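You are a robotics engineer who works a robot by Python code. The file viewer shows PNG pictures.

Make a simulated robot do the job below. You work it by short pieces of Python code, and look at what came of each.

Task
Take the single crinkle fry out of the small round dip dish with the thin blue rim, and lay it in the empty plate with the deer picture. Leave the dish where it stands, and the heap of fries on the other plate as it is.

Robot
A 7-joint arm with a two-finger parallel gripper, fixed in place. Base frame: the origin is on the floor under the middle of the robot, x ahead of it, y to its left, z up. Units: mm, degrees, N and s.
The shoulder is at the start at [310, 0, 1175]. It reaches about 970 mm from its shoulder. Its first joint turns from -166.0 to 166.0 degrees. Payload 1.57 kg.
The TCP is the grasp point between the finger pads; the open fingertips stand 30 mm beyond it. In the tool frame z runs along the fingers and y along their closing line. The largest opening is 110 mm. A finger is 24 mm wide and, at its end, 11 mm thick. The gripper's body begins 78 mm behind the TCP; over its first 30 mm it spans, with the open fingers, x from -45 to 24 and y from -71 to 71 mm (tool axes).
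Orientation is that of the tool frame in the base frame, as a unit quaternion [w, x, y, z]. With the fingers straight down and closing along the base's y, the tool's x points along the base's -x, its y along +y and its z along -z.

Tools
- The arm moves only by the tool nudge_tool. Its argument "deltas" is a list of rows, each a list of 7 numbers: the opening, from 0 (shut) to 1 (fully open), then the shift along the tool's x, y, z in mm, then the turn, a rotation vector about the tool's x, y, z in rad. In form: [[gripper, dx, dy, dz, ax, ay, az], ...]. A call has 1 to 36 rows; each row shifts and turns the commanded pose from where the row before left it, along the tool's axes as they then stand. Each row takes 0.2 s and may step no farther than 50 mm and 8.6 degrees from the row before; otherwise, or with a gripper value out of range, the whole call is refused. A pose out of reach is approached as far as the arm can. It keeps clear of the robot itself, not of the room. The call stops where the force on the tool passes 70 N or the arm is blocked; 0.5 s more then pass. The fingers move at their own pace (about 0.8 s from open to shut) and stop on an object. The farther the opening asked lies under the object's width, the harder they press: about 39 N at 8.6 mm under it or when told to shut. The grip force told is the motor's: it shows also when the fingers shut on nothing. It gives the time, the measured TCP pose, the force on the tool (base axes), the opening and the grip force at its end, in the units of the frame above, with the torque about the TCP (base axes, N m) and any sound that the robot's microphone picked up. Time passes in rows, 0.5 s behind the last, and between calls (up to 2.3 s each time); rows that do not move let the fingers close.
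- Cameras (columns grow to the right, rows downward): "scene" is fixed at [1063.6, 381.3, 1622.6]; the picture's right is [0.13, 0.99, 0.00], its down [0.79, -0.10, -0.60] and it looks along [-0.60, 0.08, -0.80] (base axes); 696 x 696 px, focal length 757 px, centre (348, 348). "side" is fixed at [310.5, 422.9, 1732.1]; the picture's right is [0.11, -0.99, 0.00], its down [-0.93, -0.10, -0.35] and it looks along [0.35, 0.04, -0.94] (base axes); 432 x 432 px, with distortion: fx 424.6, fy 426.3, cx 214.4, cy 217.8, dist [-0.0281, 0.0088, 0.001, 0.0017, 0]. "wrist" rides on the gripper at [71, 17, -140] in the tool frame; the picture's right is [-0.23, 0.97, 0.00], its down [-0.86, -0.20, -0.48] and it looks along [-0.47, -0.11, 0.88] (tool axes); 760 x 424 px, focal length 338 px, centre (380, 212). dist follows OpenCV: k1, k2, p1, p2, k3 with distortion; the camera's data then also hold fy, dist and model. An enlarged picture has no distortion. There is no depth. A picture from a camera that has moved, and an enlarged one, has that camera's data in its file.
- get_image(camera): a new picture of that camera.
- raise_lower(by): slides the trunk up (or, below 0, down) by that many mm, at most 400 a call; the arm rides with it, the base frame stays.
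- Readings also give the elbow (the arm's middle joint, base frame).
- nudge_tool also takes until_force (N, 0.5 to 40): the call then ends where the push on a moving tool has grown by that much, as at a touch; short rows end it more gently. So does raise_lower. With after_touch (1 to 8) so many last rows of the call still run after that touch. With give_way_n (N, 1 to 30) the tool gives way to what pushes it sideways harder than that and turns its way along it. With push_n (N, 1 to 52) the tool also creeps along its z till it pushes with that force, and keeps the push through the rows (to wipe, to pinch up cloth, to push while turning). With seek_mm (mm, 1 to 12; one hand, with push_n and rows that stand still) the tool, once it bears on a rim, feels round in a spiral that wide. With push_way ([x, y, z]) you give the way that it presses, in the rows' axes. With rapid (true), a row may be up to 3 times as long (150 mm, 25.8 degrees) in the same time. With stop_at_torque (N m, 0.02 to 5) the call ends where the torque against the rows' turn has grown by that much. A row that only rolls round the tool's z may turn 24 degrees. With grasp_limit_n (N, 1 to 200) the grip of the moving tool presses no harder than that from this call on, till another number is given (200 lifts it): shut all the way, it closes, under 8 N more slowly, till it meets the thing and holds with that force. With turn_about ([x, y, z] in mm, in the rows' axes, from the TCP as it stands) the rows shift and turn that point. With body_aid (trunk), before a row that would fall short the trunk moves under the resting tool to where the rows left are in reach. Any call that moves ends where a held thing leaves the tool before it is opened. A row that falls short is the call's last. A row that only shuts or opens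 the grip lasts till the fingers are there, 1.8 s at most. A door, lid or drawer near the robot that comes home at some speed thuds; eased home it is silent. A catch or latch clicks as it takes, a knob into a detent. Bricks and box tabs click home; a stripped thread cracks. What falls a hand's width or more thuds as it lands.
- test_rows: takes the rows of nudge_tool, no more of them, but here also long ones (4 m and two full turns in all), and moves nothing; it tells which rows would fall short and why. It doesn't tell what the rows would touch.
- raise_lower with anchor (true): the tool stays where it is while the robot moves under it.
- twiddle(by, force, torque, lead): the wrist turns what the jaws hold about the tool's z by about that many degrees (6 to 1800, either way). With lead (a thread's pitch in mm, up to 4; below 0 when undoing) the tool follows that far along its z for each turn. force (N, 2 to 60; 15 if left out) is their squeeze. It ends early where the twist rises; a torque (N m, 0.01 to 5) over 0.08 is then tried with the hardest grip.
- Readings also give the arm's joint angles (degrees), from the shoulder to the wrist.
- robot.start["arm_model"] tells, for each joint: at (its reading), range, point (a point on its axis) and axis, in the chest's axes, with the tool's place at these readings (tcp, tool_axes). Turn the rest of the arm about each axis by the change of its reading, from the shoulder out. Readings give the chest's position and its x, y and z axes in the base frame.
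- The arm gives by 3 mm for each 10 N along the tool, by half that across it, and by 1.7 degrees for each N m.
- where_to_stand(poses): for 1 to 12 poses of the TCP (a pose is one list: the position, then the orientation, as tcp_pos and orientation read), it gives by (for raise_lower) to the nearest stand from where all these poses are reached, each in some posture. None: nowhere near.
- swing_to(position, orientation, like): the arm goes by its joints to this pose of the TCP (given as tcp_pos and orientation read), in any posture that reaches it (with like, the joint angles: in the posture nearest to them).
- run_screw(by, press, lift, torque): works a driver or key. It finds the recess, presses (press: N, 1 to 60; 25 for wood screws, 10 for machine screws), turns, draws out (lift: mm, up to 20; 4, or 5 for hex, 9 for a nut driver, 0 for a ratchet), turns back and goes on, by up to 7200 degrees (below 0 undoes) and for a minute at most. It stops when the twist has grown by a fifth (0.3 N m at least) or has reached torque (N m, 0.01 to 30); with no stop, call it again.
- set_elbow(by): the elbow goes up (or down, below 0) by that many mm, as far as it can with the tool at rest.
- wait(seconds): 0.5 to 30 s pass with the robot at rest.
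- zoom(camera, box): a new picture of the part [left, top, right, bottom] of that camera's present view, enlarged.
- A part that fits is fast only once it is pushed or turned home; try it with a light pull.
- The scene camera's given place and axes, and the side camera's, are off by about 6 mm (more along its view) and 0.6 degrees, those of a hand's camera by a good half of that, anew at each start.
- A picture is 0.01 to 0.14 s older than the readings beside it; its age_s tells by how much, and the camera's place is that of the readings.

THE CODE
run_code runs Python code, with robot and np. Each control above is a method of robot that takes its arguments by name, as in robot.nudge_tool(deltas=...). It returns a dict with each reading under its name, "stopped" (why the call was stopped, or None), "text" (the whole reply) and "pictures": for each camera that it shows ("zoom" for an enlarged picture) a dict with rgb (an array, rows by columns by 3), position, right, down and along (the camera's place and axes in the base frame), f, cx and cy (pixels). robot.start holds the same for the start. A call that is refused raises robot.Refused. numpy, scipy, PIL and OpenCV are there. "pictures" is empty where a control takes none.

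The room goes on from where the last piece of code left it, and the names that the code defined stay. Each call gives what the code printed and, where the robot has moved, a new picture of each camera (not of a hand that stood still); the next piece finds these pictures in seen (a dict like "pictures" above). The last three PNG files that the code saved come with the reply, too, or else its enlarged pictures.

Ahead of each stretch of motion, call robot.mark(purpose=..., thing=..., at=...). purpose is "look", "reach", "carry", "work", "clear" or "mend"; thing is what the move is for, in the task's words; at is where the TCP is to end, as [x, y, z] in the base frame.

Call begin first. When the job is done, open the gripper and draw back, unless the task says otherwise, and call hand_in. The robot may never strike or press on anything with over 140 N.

Request:
begin()

```text
The code runs in /workdir/runs/start0.
t: 0.0
tcp_pos: [666.3, 195.2, 1103.5]
orientation: [-0.001, -0.001, 1.0, 0.0]
contact_force: [0.0, -0.5, 0.1]
torque: [0.03, 0.0, 0.0]
grip_width: 110.1
gripper_force: 0.0
joint angles: [27.7, 104.0, -71.4, 117.3, -68.8, 99.4, -86.4]
elbow: [652.9, -139.0, 1278.7]
trunk travel left (down, up): [-350.0, 260.0]
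chest position: [311.9, 0.0, 1174.0]
chest axes: [[1.0, 0.0004, -0.0007], [-0.0004, 1.0, -0.0002], [0.0007, 0.0002, 1.0]]
at 0 s; pictures: scene, wrist, side
```

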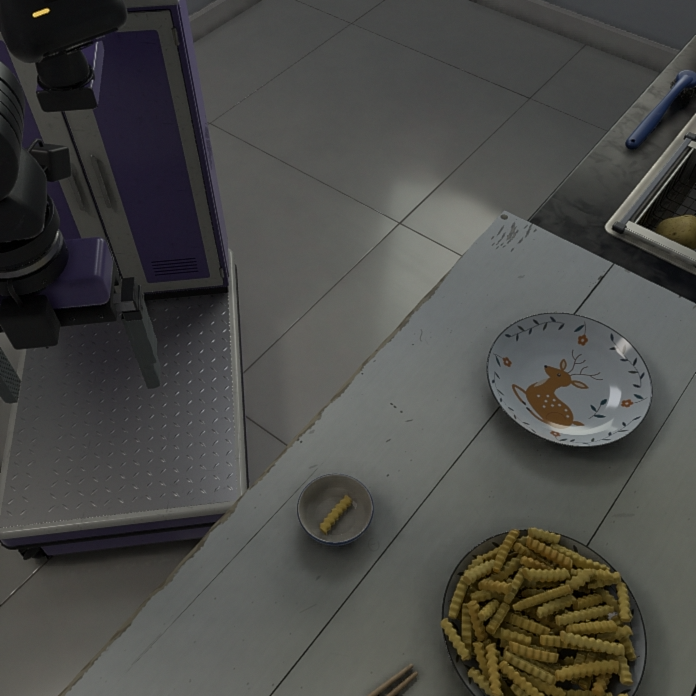

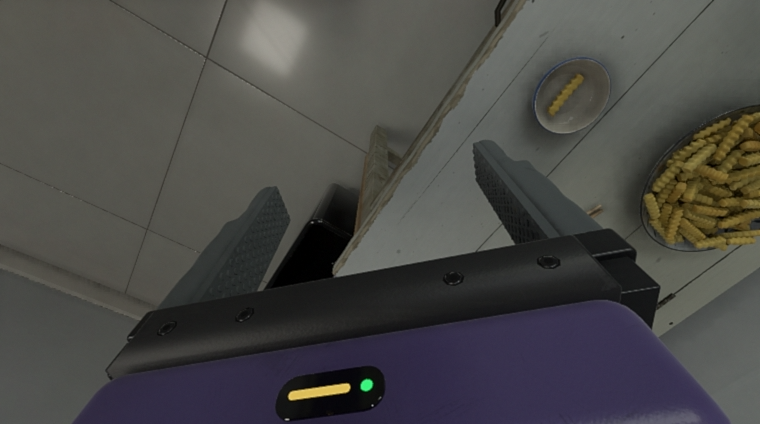

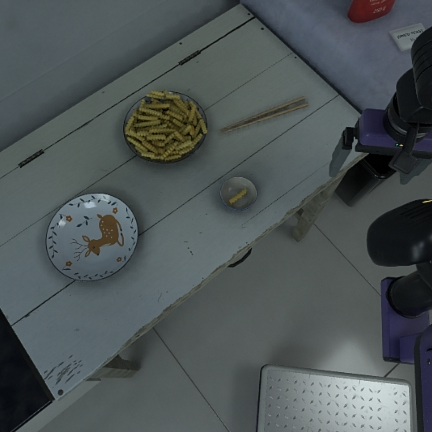

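```python
from PIL import Image
print(robot.start.keys())
for k,v in robot.start['pictures'].items():
    print(k,{a:b for a,b in v.items() if a!='rgb'})
print(robot.start['arm_model'])
Z={}
Z['scene']=robot.zoom(camera='scene',box=[277,451,393,567])['pictures']['zoom']
Z['side']=robot.zoom(camera='side',box=[202,156,274,228])['pictures']['zoom']
Z['wrist']=robot.zoom(camera='wrist',box=[510,35,636,161])['pictures']['zoom']
for k,v in Z.items():
    print(k,v['rgb'].shape,{a:b for a,b in v.items() if a!='rgb'})
    Image.fromarray(v['rgb']).save(f'z_{k}.png')
```

```text
dict_keys(['stopped', 'text', 't', 'tcp_pos', 'orientation', 'contact_force', 'torque', 'grip_width', 'gripper_force', 'joint angles', 'elbow', 'trunk travel left (down, up)', 'chest position', 'chest axes', 'pictures', 'arm_model'])
scene {'position': array([1063.6,  381.3, 1622.6]), 'right': array([0.1295, 0.9916, 0.    ]), 'down': array([ 0.7907, -0.1033, -0.6035]), 'along': array([-0.5984,  0.0782, -0.7974]), 'f': 757.0, 'cx': 348.0, 'cy': 348.0, 'age_s': 0.069}
wrist {'position': array([ 596.9,  212.4, 1244.1]), 'right': array([2.257e-01, 9.742e-01, 1.000e-04]), 'down': array([ 0.8558, -0.1984,  0.4777]), 'along': array([ 0.4654, -0.1078, -0.8785]), 'f': 337.9, 'cx': 380.0, 'cy': 212.0, 'age_s': 0.033}
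side {'position': array([ 310.5,  422.9, 1732.1]), 'right': array([ 0.1105, -0.9939,  0.    ]), 'down': array([-0.9304, -0.1035, -0.3517]), 'along': array([ 0.3496,  0.0389, -0.9361]), 'f': 424.6, 'cx': 214.4, 'cy': 217.8, 'fy': 426.3, 'dist': array([-0.0281,  0.0088,  0.001 ,  0.0017,  0.    ]), 'model': 'radial', 'age_s': 0.094}
{'at': [27.69, 104.03, -71.4, 117.3, -68.76, 99.4, -86.36], 'range': [[-164.0, 164.0], [-84.0, 124.0], [-147.0, 147.0], [2.0, 147.0], [-164.0, 164.0], [-115.0, 115.0], [-172.0, 172.0]], 'point': [[-0.8, -0.3, 101.0], [-0.8, -0.2, 1.0], [97.5, -51.9, 28.8], [341.1, -139.0, 105.4], [369.7, -32.4, 136.8], [355.1, 194.1, 174.5], [355.1, 194.2, 104.5]], 'axis': [[0.0007, 0.0002, -1.0], [-0.4647, -0.8855, -0.0005], [0.8589, -0.4509, 0.2429], [-0.3522, -0.1758, 0.9193], [-0.0636, 0.9844, 0.1639], [-0.9979, -0.0643, -0.0006], [0.0006, 0.0006, -1.0]], 'slides': [False, False, False, False, False, False, False], 'tcp': [355.2, 194.3, -68.5], 'tool_axes': [[-1.0, -0.0008, -0.0006], [-0.0008, 1.0, 0.0006], [0.0006, 0.0006, -1.0]]}
scene (696, 696, 3) {'position': array([1063.6,  381.3, 1622.6]), 'right': array([0.1295, 0.9916, 0.    ]), 'down': array([ 0.7907, -0.1033, -0.6035]), 'along': array([-0.5984,  0.0782, -0.7974]), 'f': 4541.8, 'cx': 426.0, 'cy': -618.0, 'age_s': 0.069}
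side (432, 432, 3) {'position': array([ 310.5,  422.9, 1732.1]), 'right': array([ 0.1105, -0.9939,  0.    ]), 'down': array([-0.9304, -0.1035, -0.3517]), 'along': array([ 0.3496,  0.0389, -0.9361]), 'f': 2546.0, 'cx': 74.3, 'cy': 370.4, 'age_s': 0.094}
wrist (424, 760, 3) {'position': array([ 596.9,  212.4, 1244.1]), 'right': array([2.257e-01, 9.742e-01, 1.000e-04]), 'down': array([ 0.8558, -0.1984,  0.4777]), 'along': array([ 0.4654, -0.1078, -0.8785]), 'f': 1137.2, 'cx': -269.5, 'cy': 595.6, 'age_s': 0.033}
at 0 s; pictures: z_scene.png, z_side.png, z_wrist.png
```

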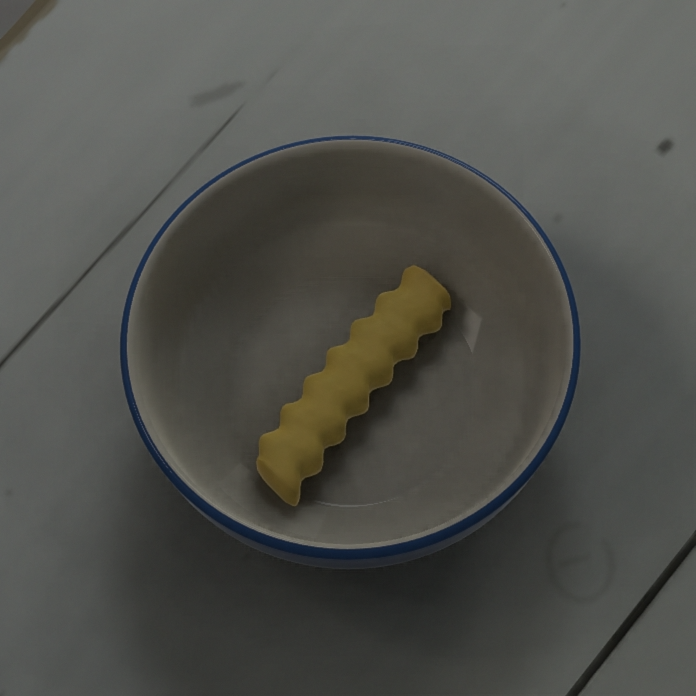

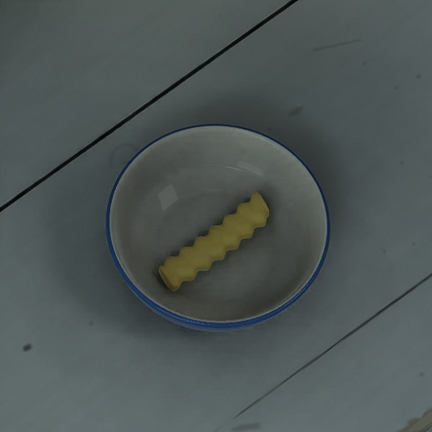

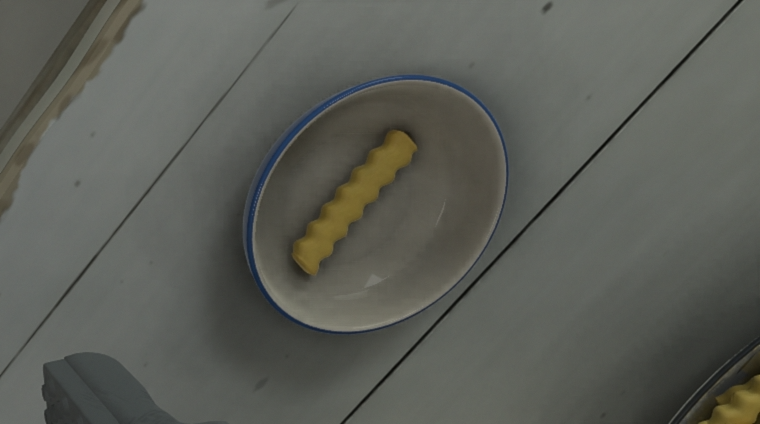

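```python
import cv2
from scipy.optimize import least_squares
from scipy.spatial.transform import Rotation as Rot
def ray(c,u,v):
    if 'dist' in c:
        K=np.array([[c['f'],0,c['cx']],[0,c['fy'],c['cy']],[0,0,1]])
        x,y=cv2.undistortPoints(np.array([[[u,v]]],float),K,np.array(c['dist']))[0,0]
    else:
        x=(u-c['cx'])/c['f'];y=(v-c['cy'])/c['f']
    d=c['along']+x*c['right']+y*c['down']
    return np.array(c['position']),d/np.linalg.norm(d)
def tri(rs):
    A=np.zeros((3,3));b=np.zeros(3)
    for o,d in rs:
        M=np.eye(3)-np.outer(d,d);A+=M;b+=M@o
    p=np.linalg.solve(A,b)
    return p.round(1),[round(float(np.linalg.norm(np.cross(p-o,d))),1) for o,d in rs]
def proj(c,p):
    q=np.array(p)-c['position']
    return np.stack([c['cx']+c['f']*(q@c['right'])/(q@c['along']),c['cy']+c['f']*(q@c['down'])/(q@c['along'])],-1)
def onz(c,u,v,z):
    o,d=ray(c,u,v);return o+d*(z-o[2])/d[2]
pts={'A':dict(scene=(430,285),side=(168,279),wrist=(403,140)),
'B':dict(scene=(277,482),side=(260,205),wrist=(303,262)),
'spot':dict(scene=(665,147),side=(27,347),wrist=(547,8)),
'smear':dict(scene=(217,94),side=(246,427)),
'spot2':dict(side=(296,111),wrist=(261,384))}
for n,p in pts.items():
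    print(n,tri([ray(Z[k],*uv) for k,uv in p.items()]))
    if len(p)==3:
        for ex in p: print('   without',ex,tri([ray(Z[k],*uv) for k,uv in p.items() if k!=ex]))
def blue(c):
    im=c['rgb'].astype(int)
    m=(im[...,2]-im[...,0]>28)&(im[...,2]-im[...,1]>12)
    v,u=np.nonzero(m);return u,v
for k in Z:
    u,v=blue(Z[k]);print(k,len(u),cv2.fitEllipse(np.stack([u,v],1).astype(np.float32)))
    for z in (840,860,880,900):
        P=np.array([onz(Z[k],a,b,z) for a,b in zip(u[::3],v[::3])])
        r=least_squares(lambda x:np.hypot(P[:,0]-x[0],P[:,1]-x[1])-x[2],[P[:,0].mean(),P[:,1].mean(),40],loss='soft_l1')
        print('  ',z,r.x.round(1),np.std(r.fun).round(2))
P1=robot.zoom(camera='scene',box=[470,280,670,480])['pictures']['zoom']
P2=robot.zoom(camera='side',box=[32,176,152,296])['pictures']['zoom']
```

```text
A (array([689.3, 427.7, 834.4]), [5.7, 2.6, 7.7])
   without scene (array([696.6, 429.7, 817.3]), [2.6, 2.6])
   without side (array([691. , 426. , 839.1]), [6.4, 6.4])
   without wrist (array([685.8, 430.1, 837. ]), [1.3, 1.3])
B (array([723.9, 395. , 834.3]), [5.0, 2.6, 7.2])
   without scene (array([732.3, 396.5, 816.3]), [2.4, 2.4])
   without side (array([725.2, 393.5, 838.5]), [5.8, 5.8])
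   without wrist (array([720.8, 397.5, 836. ]), [1.0, 1.0])
spot (array([660.5, 478.5, 821.6]), [5.7, 2.7, 7.8])
   without scene (array([666.8, 481.8, 805.2]), [2.5, 2.5])
   without side (array([662.5, 476.2, 826.7]), [6.4, 6.4])
   without wrist (array([656.9, 480.6, 825. ]), [1.0, 1.0])
smear (array([633.9, 394.8, 824.8]), [1.1, 1.1])
spot2 (array([780.3, 385.1, 806.3]), [2.6, 2.6])
scene 6848 ((349.5505676269531, 345.0992431640625), (416.52215576171875, 453.45489501953125), 86.29440307617188)
   840 [696.2 415.   42.1] 0.34
   860 [705.6 414.1  41. ] 0.33
   880 [715.  413.2  39.9] 0.32
   900 [724.4 412.4  38.9] 0.31
side 2191 ((217.54800415039062, 224.67897033691406), (202.54721069335938, 220.98599243164062), 96.98258972167969)
   840 [709.5 412.2  42.2] 0.65
   860 [700.5 412.4  41.3] 0.64
   880 [691.6 412.6  40.3] 0.62
   900 [682.7 412.9  39.4] 0.61
wrist 2026 ((378.1579284667969, 204.96417236328125), (223.6151123046875, 288.25958251953125), 45.991024017333984)
   840 [715.  411.1  42.2] 0.48
   860 [709.2 401.3  40.1] 0.45
   880 [703.3 391.5  38. ] 0.43
   900 [697.5 381.6  35.9] 0.41
at 0 s; pictures: 005_zoom.png, 006_zoom.png
```

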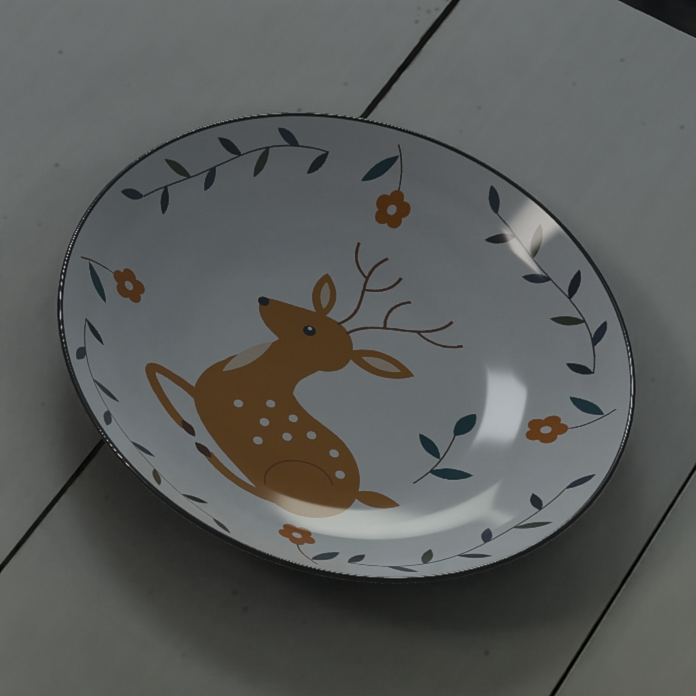

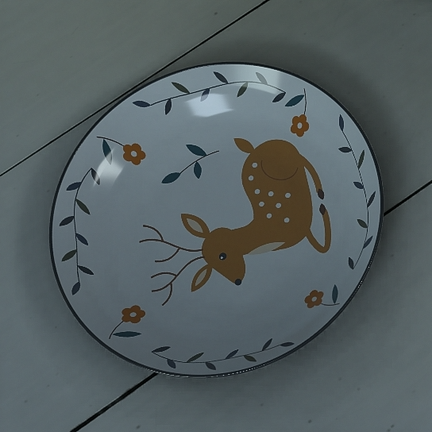

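```python
pp={'eye':((309,331),(222,257)),'nose':((263,301),(238,282)),'fl1':((392,209),(133,314)),'fl2':((129,286),(314,298)),'fl3':((546,429),(134,153)),'fl4':((297,535),(301,125)),'ear':((413,376),(181,213)),'twig':((414,483),(218,151))}
for n,(a,b) in pp.items(): print(n,tri([ray(P1,*a),ray(P2,*b)]))
def Rq(q): return Rot.from_quat([q[1],q[2],q[3],q[0]])
def qR(R): x=R.as_quat();return [x[3],x[0],x[1],x[2]]
Rdown=Rot.from_matrix(np.diag([-1.,1,-1]))
def Ryaw(a): return Rot.from_euler('z',a,degrees=True)*Rdown
for k in Z:
    A=onz(Z[k],*pts['A'][k],830);B=onz(Z[k],*pts['B'][k],830)
    print(k,(A+B)/2,np.linalg.norm(A-B),np.degrees(np.arctan2(*(B-A)[[1,0]])))
def path(cur,wps,step=30,rstep=6,ease=True):
    # wps: list of (pos,Rot,grip); polyline, eased in and out
    p=np.array(cur[0],float);R=cur[1];g=cur[2]
    nodes=[(p,R,g)]+[(np.array(a,float),b,c) for a,b,c in wps]
    L=[max(np.linalg.norm(b[0]-a[0])/step,np.degrees((a[1].inv()*b[1]).magnitude())/rstep,1e-6) for a,b in zip(nodes,nodes[1:])]
    S=np.r_[0,np.cumsum(L)]
    n=int(np.ceil(S[-1]))+(2 if ease else 0)
    w=np.ones(n)
    if ease and n>=4: w[[0,-1]]=.33;w[[1,-2]]=.7
    ss=np.cumsum(w)/w.sum()*S[-1]
    rows=[]
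    for s in ss:
        i=min(np.searchsorted(S,s-1e-9)-1,len(L)-1);i=max(i,0);t=min((s-S[i])/L[i],1)
        a,b=nodes[i],nodes[i+1]
        pn=a[0]+(b[0]-a[0])*t;Rn=a[1]*Rot.from_rotvec((a[1].inv()*b[1]).as_rotvec()*t);gn=a[2]+(b[2]-a[2])*t
        rows.append([float(gn),*map(float,R.inv().apply(pn-p)),*map(float,(R.inv()*Rn).as_rotvec())])
        p,R=pn,Rn
    return rows
cur=(robot.start['tcp_pos'],Rq(robot.start['orientation']),1.0)
rows=path(cur,[([708,411,940],Ryaw(-43),.3),([708,411,850],Ryaw(-43),.3),([708,411,920],Ryaw(-43),.3),([550,700,920],Ryaw(-43),.3),([550,700,850],Ryaw(-43),.3)],step=45)
print(len(rows),robot.test_rows(deltas=rows)['text'])
F=robot.zoom(camera='wrist',box=[150,110,620,330])['pictures']['zoom']
F2=robot.zoom(camera='scene',box=[0,220,200,420])['pictures']['zoom']
F3=robot.zoom(camera='side',box=[312,90,432,210])['pictures']['zoom']
```

```text
eye (array([547.7, 719.6, 831.2]), [0.5, 0.5])
nose (array([532.9, 706.3, 832. ]), [0.6, 0.6])
fl1 (array([503.9, 762.6, 841. ]), [0.7, 0.7])
fl2 (array([525.9, 655.7, 840.9]), [0.7, 0.7])
fl3 (array([605.9, 785.7, 841.2]), [0.4, 0.4])
fl4 (array([636.4, 685.5, 841.1]), [1.0, 1.0])
ear (array([572.7, 750.6, 832.6]), [0.3, 0.3])
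twig (array([616.2, 736.6, 832. ]), [0.4, 0.4])
scene [700.3771826  415.25974577 830.        ] 48.78207574404464 -42.93119364368688
side [706.05296846 412.57822717 830.        ] 47.638934835681745 -42.91606539273677
wrist [713.11507686 408.02906238 830.        ] 47.426194612404245 -43.780467973059196
22 would fall short: row 19 (row 19: the arm would meet the robot's body; short by 31.0 mm and 0.0 degrees; no clear posture reaches the last pose from here; it does with the tool turned by [30.0, 1.0, 0.0] degrees about the base axes; with body_aid the robot looks for a place from which the rows are in reach)
at 0 s; pictures: scene, wrist, side, 008_zoom.png, 009_zoom.png, 010_zoom.png
```

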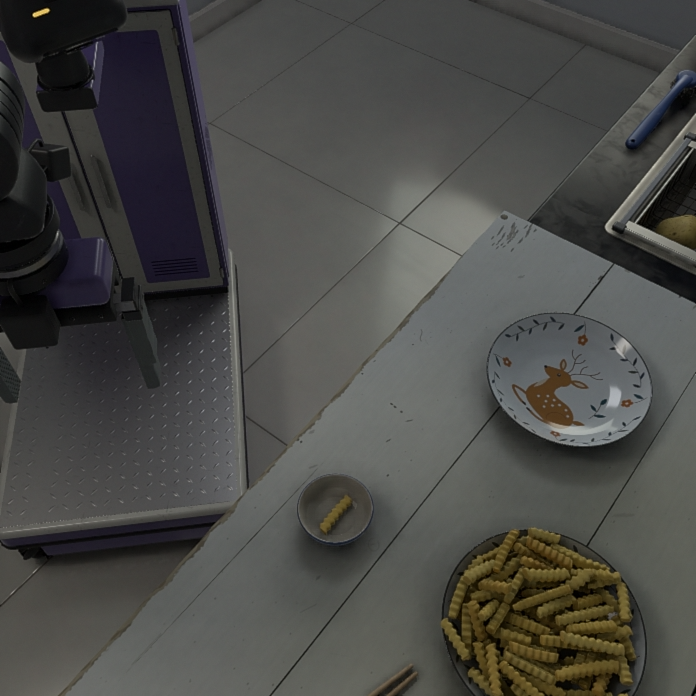

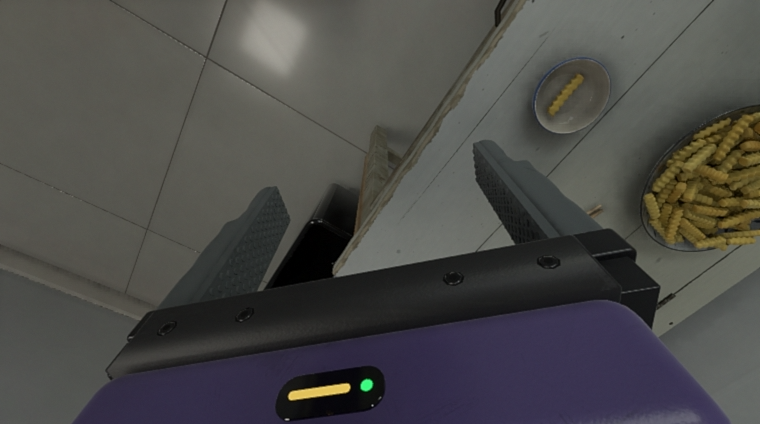

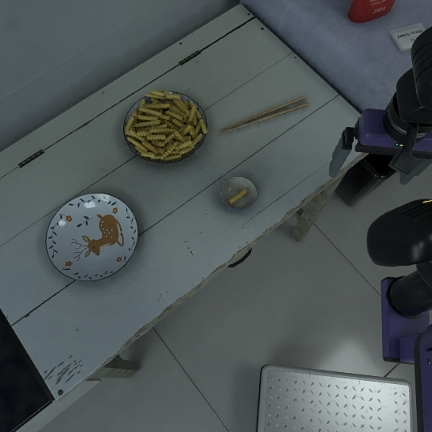

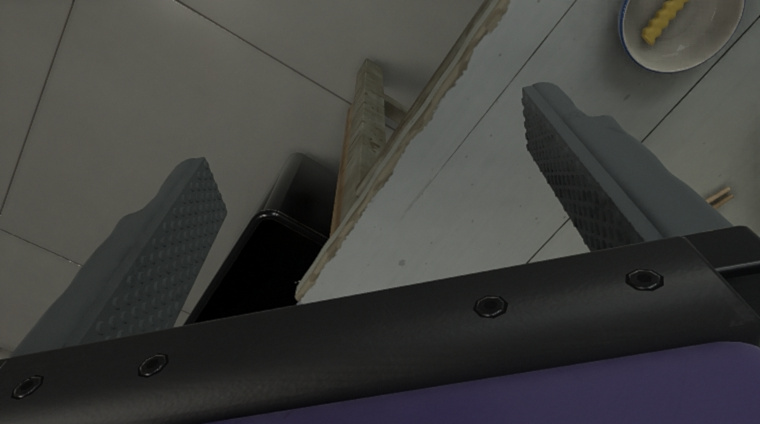

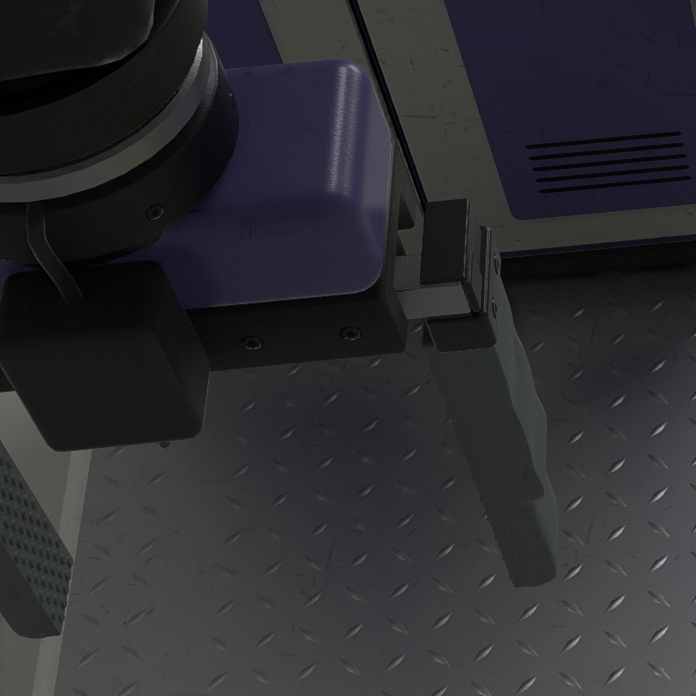

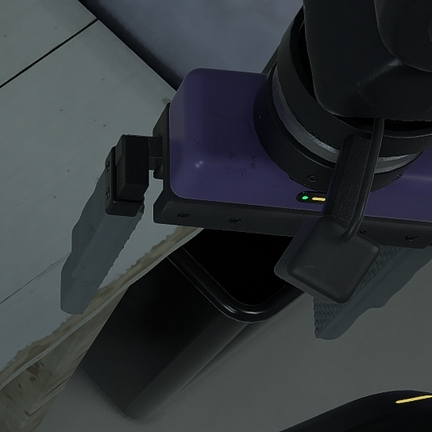

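```python
pick=[708,411,855]+qR(Ryaw(-43))
for yaw in (-43,0,45,90,137):
    for xy in ((568,722),(575,700)):
        place=[*xy,860]+qR(Ryaw(yaw)); up=[*xy,920]+qR(Ryaw(yaw))
        print(yaw,xy,robot.where_to_stand(poses=[place,up])['text'],'|',robot.where_to_stand(poses=[pick,place,up])['text'])
```

```text
-43 (568, 722) by: None | by: None
-43 (575, 700) by: None | by: None
0 (568, 722) by: None | by: None
0 (575, 700) by: None | by: None
45 (568, 722) by: None | by: None
45 (575, 700) by: None | by: None
90 (568, 722) by: None | by: None
90 (575, 700) by: None | by: None
137 (568, 722) by: None | by: None
137 (575, 700) by: None | by: None
at 0 s; pictures: scene, wrist, side
```

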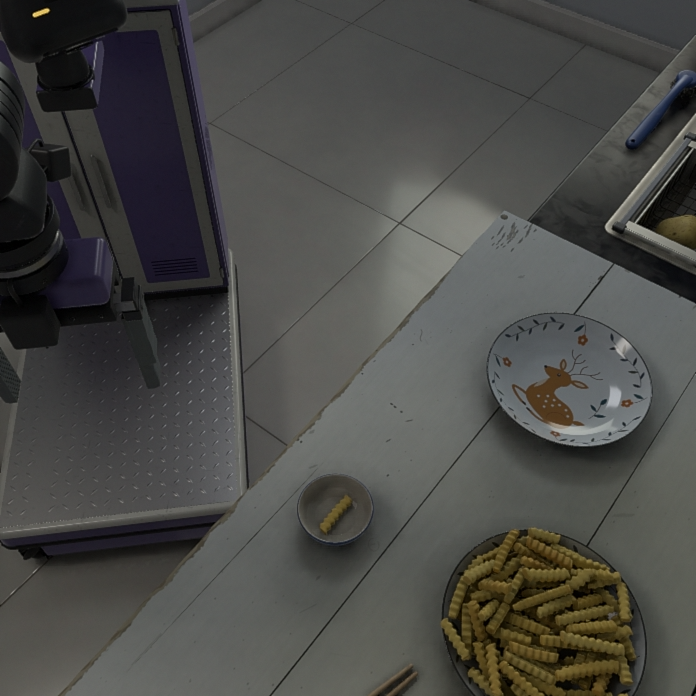

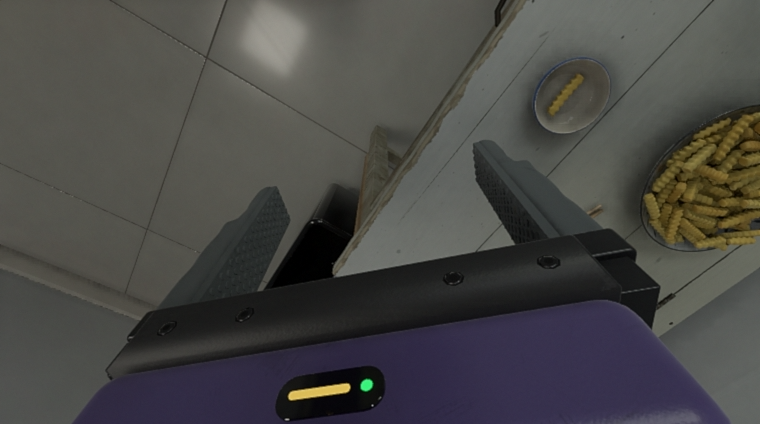

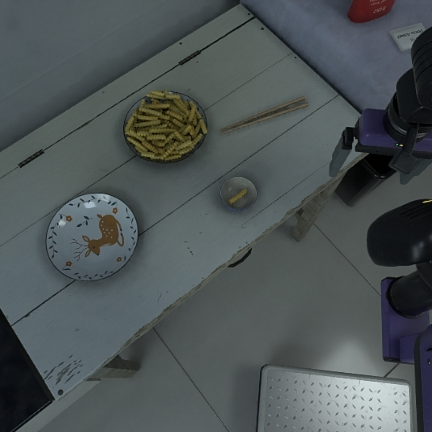

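```python
def Rl(az,lean):
    # tool x points to azimuth az; the fingers lean toward +x (tool) by lean
    return Ryaw(az-180)*Rot.from_euler('y',lean,degrees=True)
print(Rl(137,20).as_matrix().round(2))
for lean in (10,15,20,25,30):
  for az in (70,90):
    for xy in ((568,720),(563,703)):
        R1=Rl(137,lean);R2=Rl(az,lean)
        a=np.array([708,411,828])-R1.apply([0,0,25]);b=np.array([*xy,832])-R2.apply([0,0,25])
        up=np.array([0,0,70])
        rows=path(cur,[(a+up,R1,.3),(a,R1,.3),(a+up,R1,.3),(b+up,R2,.3),(b,R2,.3)],step=40,rstep=8,ease=False)
        print(lean,az,xy,len(rows),robot.test_rows(deltas=rows)['text'][:260],'|',robot.where_to_stand(poses=[[*b]+qR(R2)])['text'])
```

```text
[[-0.69  0.68 -0.25]
 [ 0.64  0.73  0.23]
 [ 0.34  0.   -0.94]]
10 70 (568, 720) 21 every row is in reach | by: None
10 70 (563, 703) 21 every row is in reach | by: None
10 90 (568, 720) 21 every row is in reach | by: None
10 90 (563, 703) 21 every row is in reach | by: None
15 70 (568, 720) 21 every row is in reach | by: None
15 70 (563, 703) 21 every row is in reach | by: 0.0
15 90 (568, 720) 21 every row is in reach | by: None
15 90 (563, 703) 21 every row is in reach | by: 0.0
20 70 (568, 720) 21 every row is in reach | by: -100.0
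20 70 (563, 703) 21 every row is in reach | by: -100.0
20 90 (568, 720) 21 every row is in reach | by: 0.0
20 90 (563, 703) 21 every row is in reach | by: -100.0
25 70 (568, 720) 21 every row is in reach | by: -100.0
25 70 (563, 703) 21 every row is in reach | by: -100.0
25 90 (568, 720) 21 every row is in reach | by: -100.0
25 90 (563, 703) 21 every row is in reach | by: -100.0
30 70 (568, 720) 21 every row is in reach | by: -100.0
30 70 (563, 703) 21 every row is in reach | by: -100.0
30 90 (568, 720) 21 every row is in reach | by: -100.0
30 90 (563, 703) 21 every row is in reach | by: -100.0
at 0 s; pictures: scene, wrist, side
```

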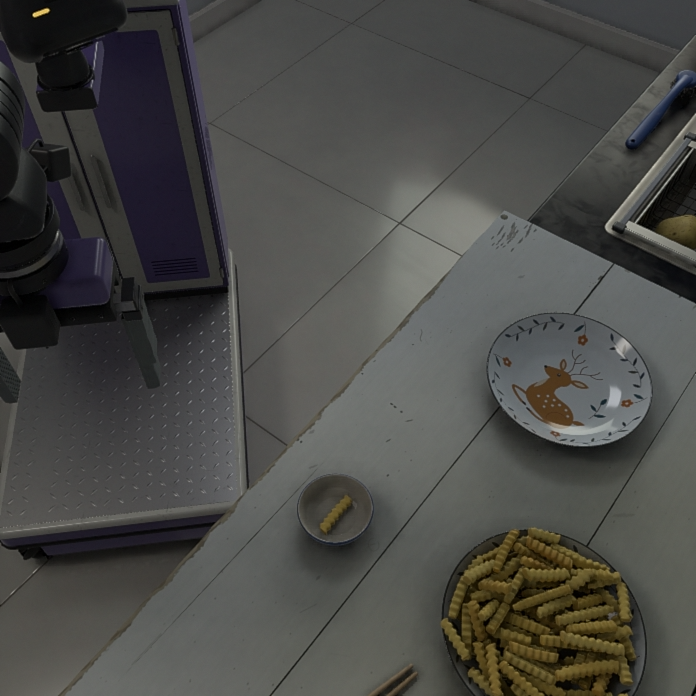

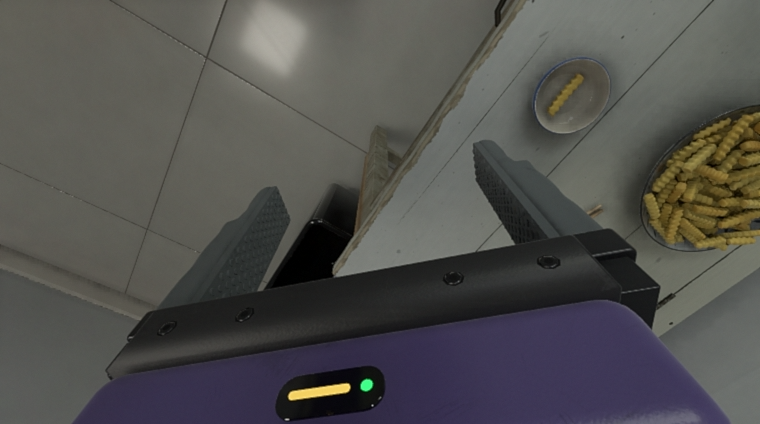

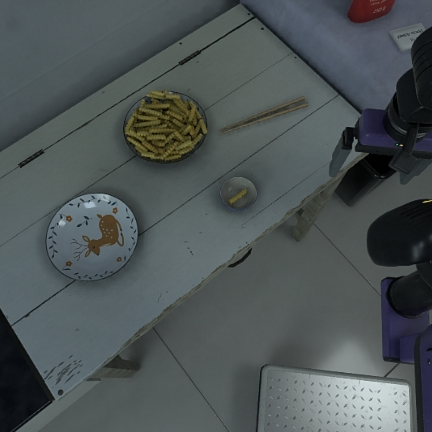

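```python
R1=Rl(137,15)
G=24/110
fry=np.array([709,411,828.])
hov=fry-R1.apply([0,0,25+70])
rows=path(cur,[(hov-R1.apply([0,0,35])+np.array([-10,-12,0]),R1,G),(hov,R1,G)],step=34,rstep=6)
print(len(rows),hov,robot.test_rows(deltas=rows)['text'])
robot.mark(purpose='reach',thing='single crinkle fry in the dip dish',at=[float(x) for x in hov])
r=robot.nudge_tool(deltas=rows);print(r['text'])
r_h=r
W1=robot.get_image(camera='wrist')['pictures']['wrist']
c=proj(W1,fry);print(c)
Z1=robot.zoom(camera='wrist',box=[int(c[0]-170),int(c[1]-95),int(c[0]+170),int(c[1]+95)])['pictures']['zoom']
```

```text
11 [726.98238534 394.23115439 919.7629535 ] every row is in reach
t: 3.3
tcp_pos: [727.2, 394.9, 922.3]
orientation: [-0.12, 0.364, 0.922, 0.047]
contact_force: [-1.0, -0.1, -0.4]
torque: [0.02, -0.04, -0.01]
grip_width: 24.0
gripper_force: 0.0
joint angles: [2.6, 88.8, -91.0, 85.5, -79.0, 80.4, -55.3]
elbow: [694.2, 21.6, 1164.9]
joints allow a turn about the tool's z of: [240.0, -110.0]
trunk travel left (down, up): [-350.0, 260.0]
chest position: [311.9, 0.3, 1174.0]
chest axes: [[1.0, 0.0001, -0.0007], [-0.0001, 1.0, -0.0006], [0.0007, 0.0006, 1.0]]
[379.52372855 142.62909983]
at 3 s; pictures: scene, wrist, side, 077_zoom.png
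```

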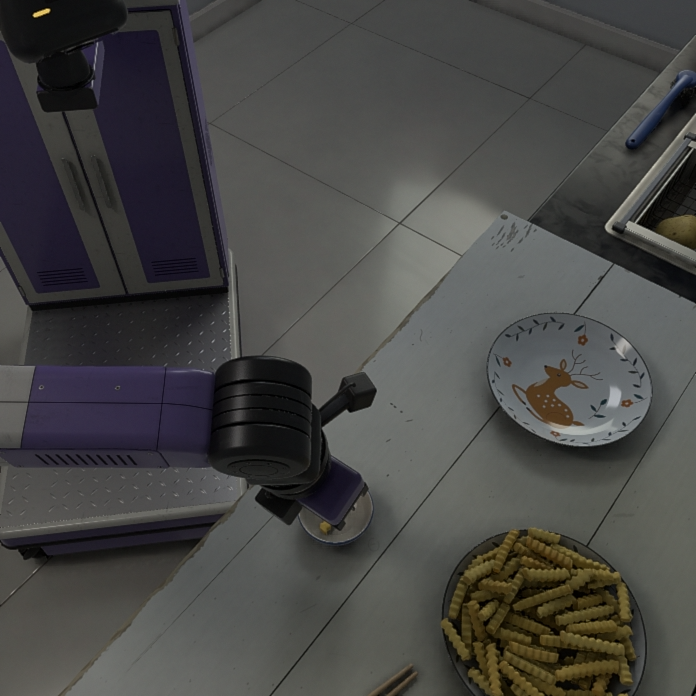

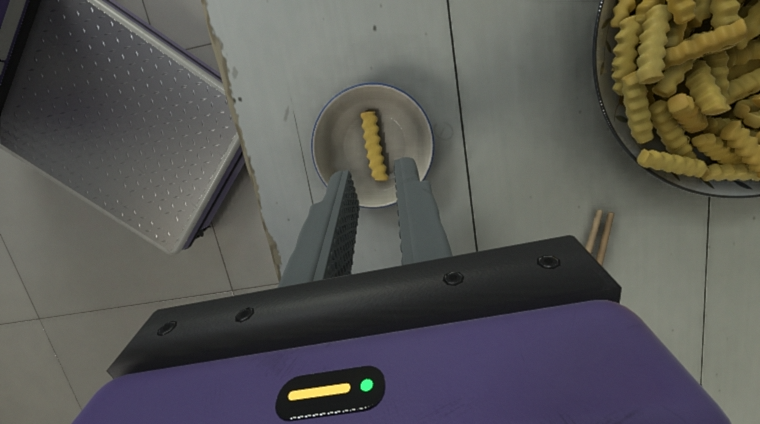

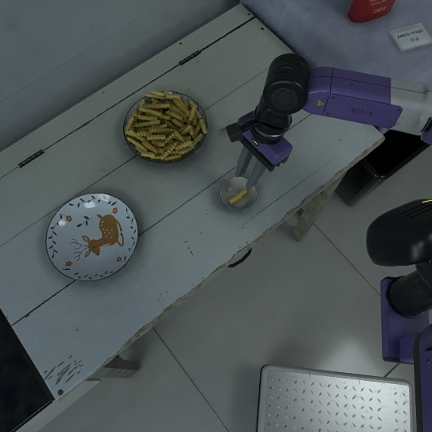

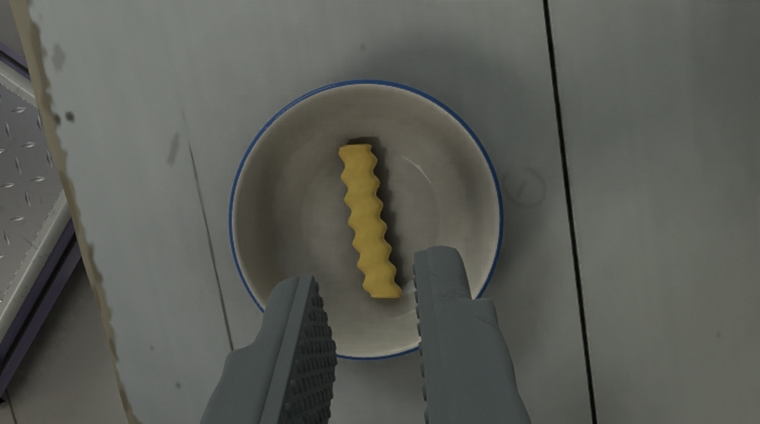

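```python
Z['w1']=Z1
print({a:b for a,b in Z1.items() if a!='rgb'})
pts['A']['w1']=(355,146);pts['B']['w1']=(385,296)
pts['smear']['w1']=(173,148)
for n in 'AB':
    print(n,tri([ray(Z[k],*pts[n][k]) for k in ('wrist','w1')]),tri([ray(Z[k],*pts[n][k]) for k in pts[n]]))
u,v=blue(Z1);m=u>200;u,v=u[m],v[m]
for z in (835,840,845,850,855,860):
    out=[]
    for k in ('w1','wrist','side','scene'):
        u,v=blue(Z[k])
        if k=='w1': m=u>200;u,v=u[m],v[m]
        P=np.array([onz(Z[k],a,b,z) for a,b in zip(u[::3],v[::3])])
        rr=least_squares(lambda x:np.hypot(P[:,0]-x[0],P[:,1]-x[1])-x[2],[P[:,0].mean(),P[:,1].mean(),40],loss='soft_l1')
        out.append(rr.x.round(1))
    print(z,out)
Rn=Rq(r_h['orientation']);pn=np.array(r_h['tcp_pos'])
S1=robot.zoom(camera='side',box=[205,145,277,217])['pictures']['zoom']
Z1b=robot.zoom(camera='wrist',box=[275,95,475,207])['pictures']['zoom']
def draw(c,pn,Rn,w,name,s=2):
    im=cv2.resize(c['rgb'],None,fx=s,fy=s,interpolation=cv2.INTER_CUBIC)
    im=np.clip(im*1.5,0,255).astype(np.uint8)
    for sy in (-1,1):
        for x in (-12,-6,0,6,12):
            for y in (w/2,w/2+11):
                q=proj(c,pn+Rn.apply([x,sy*y,30]))*s
                cv2.circle(im,(int(q[0]),int(q[1])),2,(255,0,0) if y==w/2 else (0,255,0),-1)
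    Image.fromarray(im).save(name)
draw(S1,pn,Rn,24,'a.png');draw(Z1b,pn,Rn,24,'b.png')
draw(F,np.array(robot.start['tcp_pos']),Rq(robot.start['orientation']),110,'c.png')
```

```text
{'position': array([ 715.3,  429.2, 1075.5]), 'right': array([ 0.8241,  0.5631, -0.061 ]), 'down': array([ 0.5592, -0.7918,  0.2457]), 'along': array([ 0.09  , -0.2366, -0.9674]), 'f': 754.1, 'cx': 382.2, 'cy': 368.2, 'age_s': 0.041}
A (array([692.9, 422.6, 835.8]), [2.1, 2.1]) (array([689.8, 426.6, 835. ]), [6.5, 3.7, 6.8, 3.1])
B (array([726.6, 389.9, 835.6]), [1.9, 1.9]) (array([724. , 393.8, 835.8]), [5.6, 4.0, 6.4, 3.0])
835 [array([706.9, 405.3,  42.9]), array([716.5, 413.6,  42.7]), array([711.7, 412.1,  42.5]), array([693.9, 415.2,  42.4])]
840 [array([707.1, 405.8,  42. ]), array([715. , 411.1,  42.2]), array([709.5, 412.2,  42.2]), array([696.2, 415. ,  42.1])]
845 [array([707.3, 406.3,  41.1]), array([713.6, 408.7,  41.6]), array([707.3, 412.2,  42. ]), array([698.5, 414.8,  41.8])]
850 [array([707.5, 406.8,  40.2]), array([712.1, 406.2,  41.1]), array([705. , 412.3,  41.8]), array([700.9, 414.5,  41.6])]
855 [array([707.6, 407.3,  39.3]), array([710.7, 403.8,  40.6]), array([702.8, 412.3,  41.5]), array([703.2, 414.3,  41.3])]
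860 [array([707.8, 407.8,  38.4]), array([709.2, 401.3,  40.1]), array([700.5, 412.4,  41.3]), array([705.6, 414.1,  41. ])]
at 3 s; pictures: a.png, b.png, c.png
```

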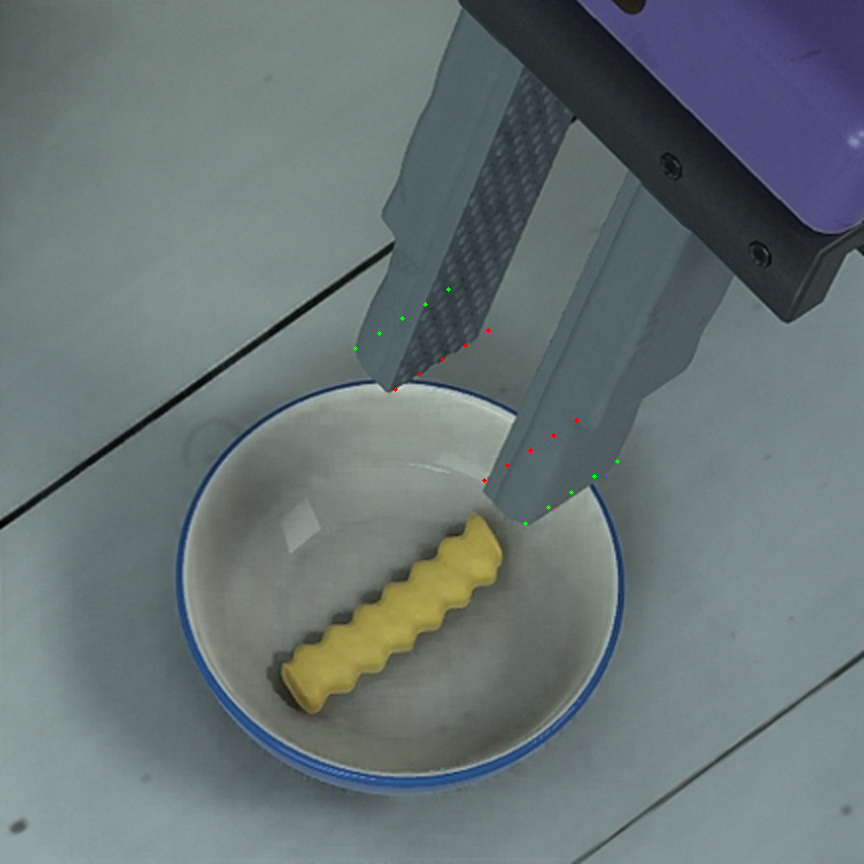

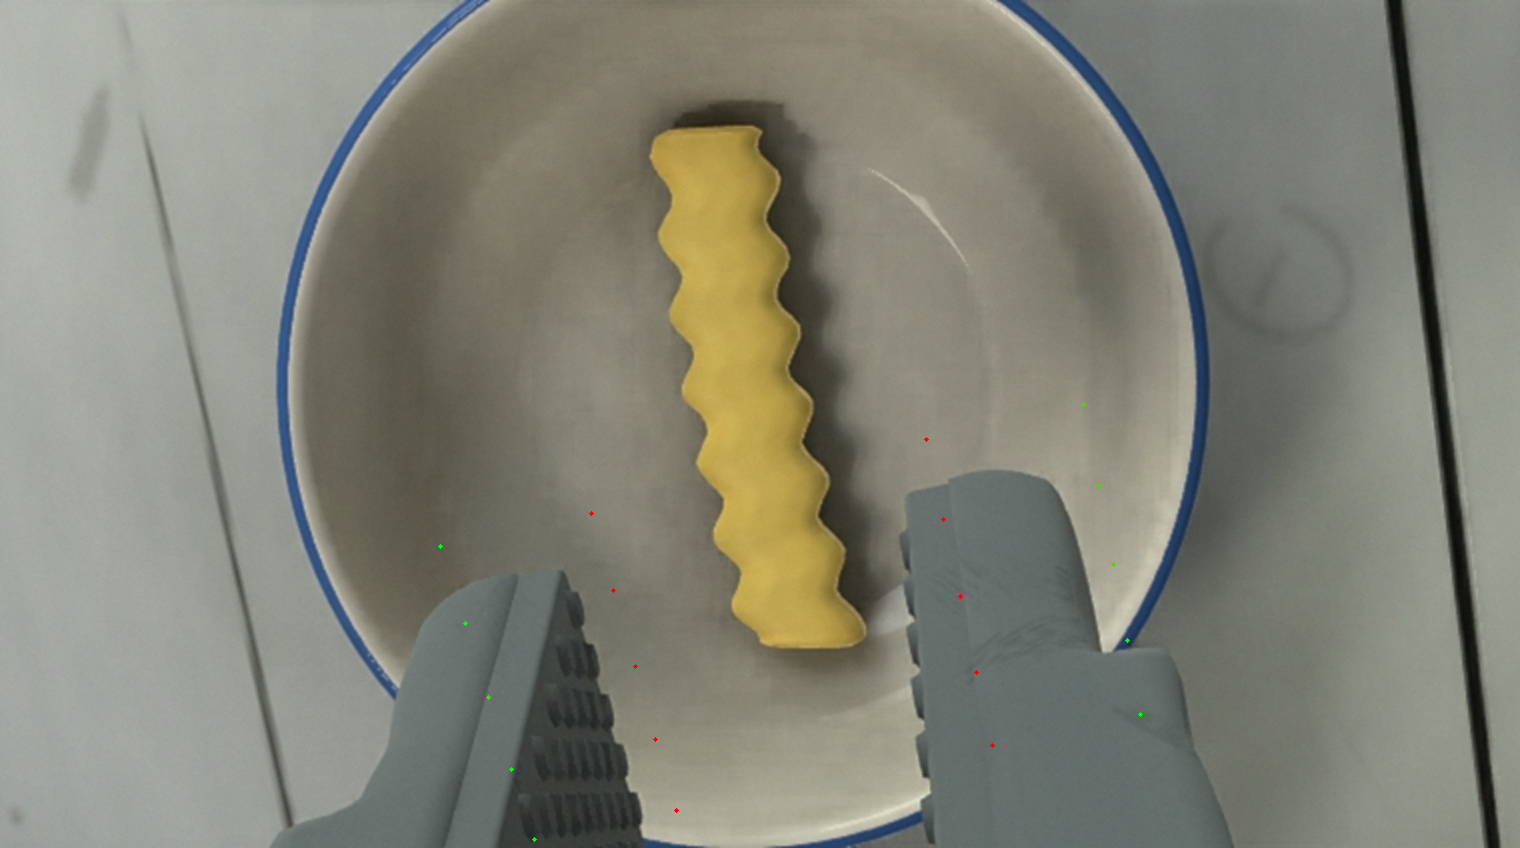

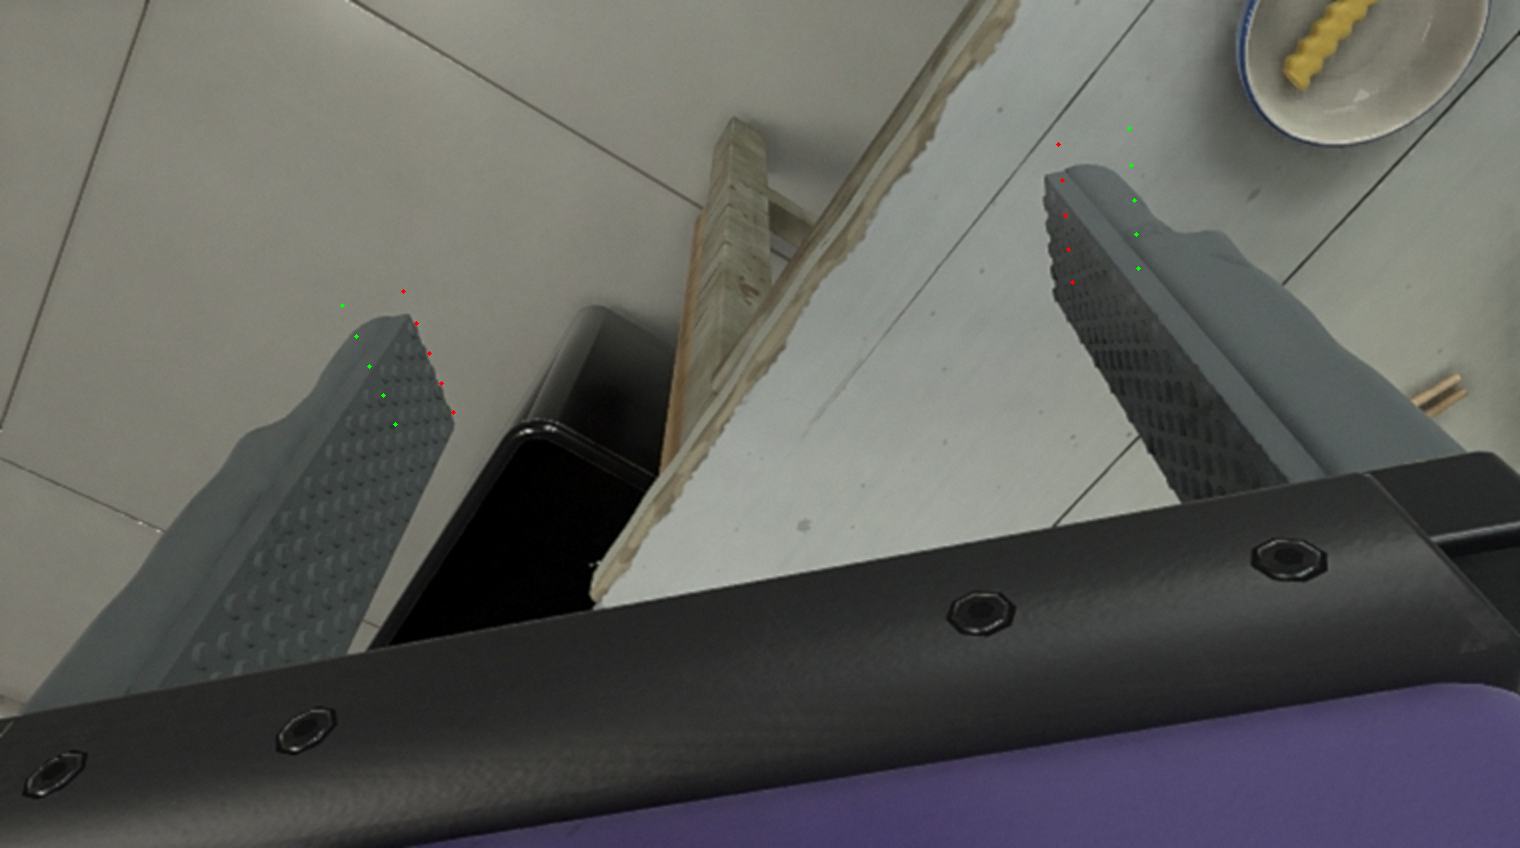

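```python
p0=np.array(robot.start['tcp_pos']);R0=Rq(robot.start['orientation'])
def adj(c,kind,x,Rt=None):
    d,w=x[:3],x[3:]
    if kind=='wrist': d=Rt.apply(d);w=Rt.apply(w)
    Q=Rot.from_rotvec(np.radians(w))
    o=dict(c);o['position']=c['position']+d
    for k in ('right','down','along'):o[k]=Q.apply(c[k])
    return o
cams={'scene':(Z['scene'],'scene',None),'side':(Z['side'],'side',None),'wrist':(Z['wrist'],'wrist',R0),'w1':(Z1,'wrist',Rn),
'F':(F,'wrist',R0),'Z1b':(Z1b,'wrist',Rn),'S1':(S1,'side',None),'F2':(F2,'scene',None),'F3':(F3,'side',None),'P1':(P1,'scene',None),'P2':(P2,'side',None)}
fobs=[('F',0,1,-1,(204.5,157)),('F',0,-1,-1,(227,212)),('F',0,1,1,(522.5,88)),('F',0,-1,1,(527.5,149)),
('Z1b',1,1,-1,(281,285)),('Z1b',1,1,1,(453.5,246.5)),('S1',1,1,1,(194.5,195.5)),('S1',1,-1,1,(238.5,170.5)),('S1',1,1,-1,(242,245.5)),
('F2',0,-1,-1,(62,634)),('F2',0,-1,1,(513,585)),('F3',0,1,1,(81,313)),('F3',0,1,-1,(317,337))]
poses=[(p0,R0,110),(pn,Rn,24)]
allp={n:dict(v) for n,v in pts.items()}
allp['ring']=dict(scene=(580,562),w1=(522,188),side=(125,158))
allp['spot']['w1']=(362,47); allp['spot'].pop('w1')
allp['spot2']=dict(side=(296,111),wrist=(261,384))
allp['dot']=dict(scene=(557,218),w1=(362,47),wrist=(472,64),S1=(73,389))
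for n,(a,b) in pp.items(): allp[n]=dict(P1=a,P2=b)
def BA(extra_rims=()):
    names=list(allp)
    X0=np.r_[np.zeros(18),[10.5,.7,30],[707,410,850,41],np.concatenate([tri([ray(cams[k][0],*uv) for k,uv in allp[n].items()])[0] for n in names])]
    rim={}
    for k in ('scene','side','wrist','w1'):
        u,v=blue(Z[k])
        if k=='w1': m=u>200;u,v=u[m],v[m]
        i=np.random.default_rng(0).choice(len(u),300);rim[k]=(u[i],v[i])
    off={'scene':0,'side':6,'wrist':12}
    def res(X):
        C={k:adj(c,kind,X[off[kind]:off[kind]+6],Rt) for k,(c,kind,Rt) in cams.items()}
        out=[X[0:3]/5,X[3:6]/.45,X[6:9]/5,X[9:12]/.45,X[12:15]/3,X[15:18]/.3,(X[18:21]-[10.5,.7,30])/[1.5,.7,.5]]
        def e(k,p,uv,s):
            c=C[k];return (proj(c,p)-uv)*((p-c['position'])@c['along'])/c['f']/s
        for k,i,sx,sy,uv in fobs:
            p,R,w=poses[i];out.append(e(k,p+R.apply([sx*X[18],sy*(w/2+X[19]),X[20]]),uv,.4 if cams[k][1]=='wrist' else 1.0))
        for j,n in enumerate(names):
            for k,uv in allp[n].items(): out.append(e(k,X[25+3*j:28+3*j],uv,1.2 if n in 'AB' else .6))
        for k,(u,v) in rim.items():
            c=C[k];D=c['along']+np.outer((u-c['cx'])/c['f'],c['right'])+np.outer((v-c['cy'])/c['f'],c['down'])
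            P=c['position']+D*((X[23]-c['position'][2])/D[:,2])[:,None]
            out.append((np.hypot(P[:,0]-X[21],P[:,1]-X[22])-X[24])/3)
        return np.concatenate(out)
    s=least_squares(res,X0);X=s.x
    sd=np.sqrt(np.diag(np.linalg.inv(s.jac.T@s.jac)))
    print('cost',s.cost);print(X[:18].reshape(3,6).round(2));print('finger',X[18:21].round(2),'rim',X[21:25].round(1),sd[21:25].round(1))
    out={}
    for j,n in enumerate(names): out[n]=X[25+3*j:28+3*j];print(n,out[n].round(1),sd[25+3*j:28+3*j].round(1))
    return X,out
X,PT=BA()
```

```text
cost 31.624681441778378
[[ 5.17 -3.7   1.71  0.08 -0.03  0.18]
 [ 0.92 -0.83 -1.27 -0.05 -0.06  0.02]
 [ 4.7   3.12 -6.26  0.15  0.33 -0.12]]
finger [11.46  0.84 30.11] rim [706.  410.8 850.6  41.6] [0.3 0.3 1.1 0.1]
A [688.8 427.8 833.1] [0.7 0.7 2. ]
B [723.9 394.8 832.5] [0.7 0.7 1.9]
spot [659.6 478.3 821.5] [0.5 0.6 1.5]
smear [636.6 392.2 820.9] [0.6 0.5 1.5]
spot2 [770.9 384.  822. ] [1.1 0.7 2.4]
ring [742.  448.9 822.4] [0.5 0.5 1.6]
dot [672.  455.1 821.5] [0.5 0.5 1.4]
eye [549.5 717.7 829. ] [1.1 1.2 2.3]
nose [534.6 704.4 829.8] [1.1 1.1 2.2]
fl1 [505.5 760.7 839.2] [1.3 1.4 2.4]
fl2 [527.7 653.6 838.6] [1.  1.  2.1]
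fl3 [607.7 784.2 839.1] [1.2 1.3 2.4]
fl4 [638.5 683.9 838.4] [1.  1.  2.1]
ear [574.5 748.9 830.4] [1.2 1.2 2.3]
twig [618.2 735.  829.6] [1.1 1.1 2.2]
at 3 s; pictures: none, as the robot has not moved
```

```python
g=robot.get_image(camera='wrist');print(g['text']);print(g['pictures']['wrist']['position'])
def crop(c,box,s):
    im=c['rgb'][box[1]:box[3],box[0]:box[2]]
    return np.clip(cv2.resize(im,None,fx=s,fy=s,interpolation=cv2.INTER_CUBIC)*1.7,0,255).astype(np.uint8)
off={'scene':0,'side':6,'wrist':12}
C={k:adj(c,kind,X[off[kind]:off[kind]+6],Rt) for k,(c,kind,Rt) in cams.items()}
# visual hull of the fry
ax=np.array([np.cos(np.radians(136.8)),np.sin(np.radians(136.8)),0]);ay=np.array([ax[1],-ax[0],0]);cen=np.array([706.3,411.3,0])
gs=np.stack(np.meshgrid(np.arange(-28,28.1,.5),np.arange(-10,10.1,.25),np.arange(818,845,.25),indexing='ij'),-1)
Pw=cen+gs[...,:1]*ax+gs[...,1:2]*ay+gs[...,2:]*np.array([0,0,1.])
ok=np.ones(gs.shape[:3],bool)
for k in ('scene','side','wrist','Z1b'):
    im=C[k]['rgb'].astype(float);m=(im[...,0]>1.5*im[...,2])&(im[...,0]>45)
    uv=np.round(proj(C[k],Pw)).astype(int)
    ok&=m[uv[...,1].clip(0,m.shape[0]-1),uv[...,0].clip(0,m.shape[1]-1)]
q=gs[ok];print(q.min(0),q.max(0),q.mean(0))
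for a in range(-21,22,7):
    s=q[abs(q[:,0]-a)<=3.5];print(a,s.min(0)[1:],s.max(0)[1:],s.mean(0)[1:].round(1))
Image.fromarray(cv2.resize((ok[36:78].mean(0).T[::-1]*255).astype(np.uint8),None,fx=5,fy=5)).save('a.png')
Image.fromarray(crop(Z['scene'],[230,240,490,530],3)).save('b.png')
Image.fromarray(crop(Z['wrist'],[230,60,520,345],3)).save('c.png')
```

```text
taken
[ 715.3  429.2 1075.5]
[-26.    -7.25 818.  ] [ 25.5    6.5  844.75] [-3.02113293e-01 -6.86128514e-01  8.32588993e+02]
-21 [ -7. 818.] [  5.25 844.75] [-7.000e-01  8.323e+02]
-14 [ -7.25 818.  ] [  5.   844.75] [ -1.1 832.5]
-7 [ -7.25 818.  ] [  5.   844.75] [ -1.2 832.6]
0 [ -7.25 818.  ] [  5.   844.75] [ -1.1 832.6]
7 [ -7. 818.] [  5.25 844.75] [-7.000e-01  8.327e+02]
14 [ -6.25 818.  ] [  5.75 844.75] [-2.000e-01  8.327e+02]
21 [ -5.5 818. ] [  6.5  844.75] [3.000e-01 8.328e+02]
at 3 s; pictures: a.png, b.png, c.png
```

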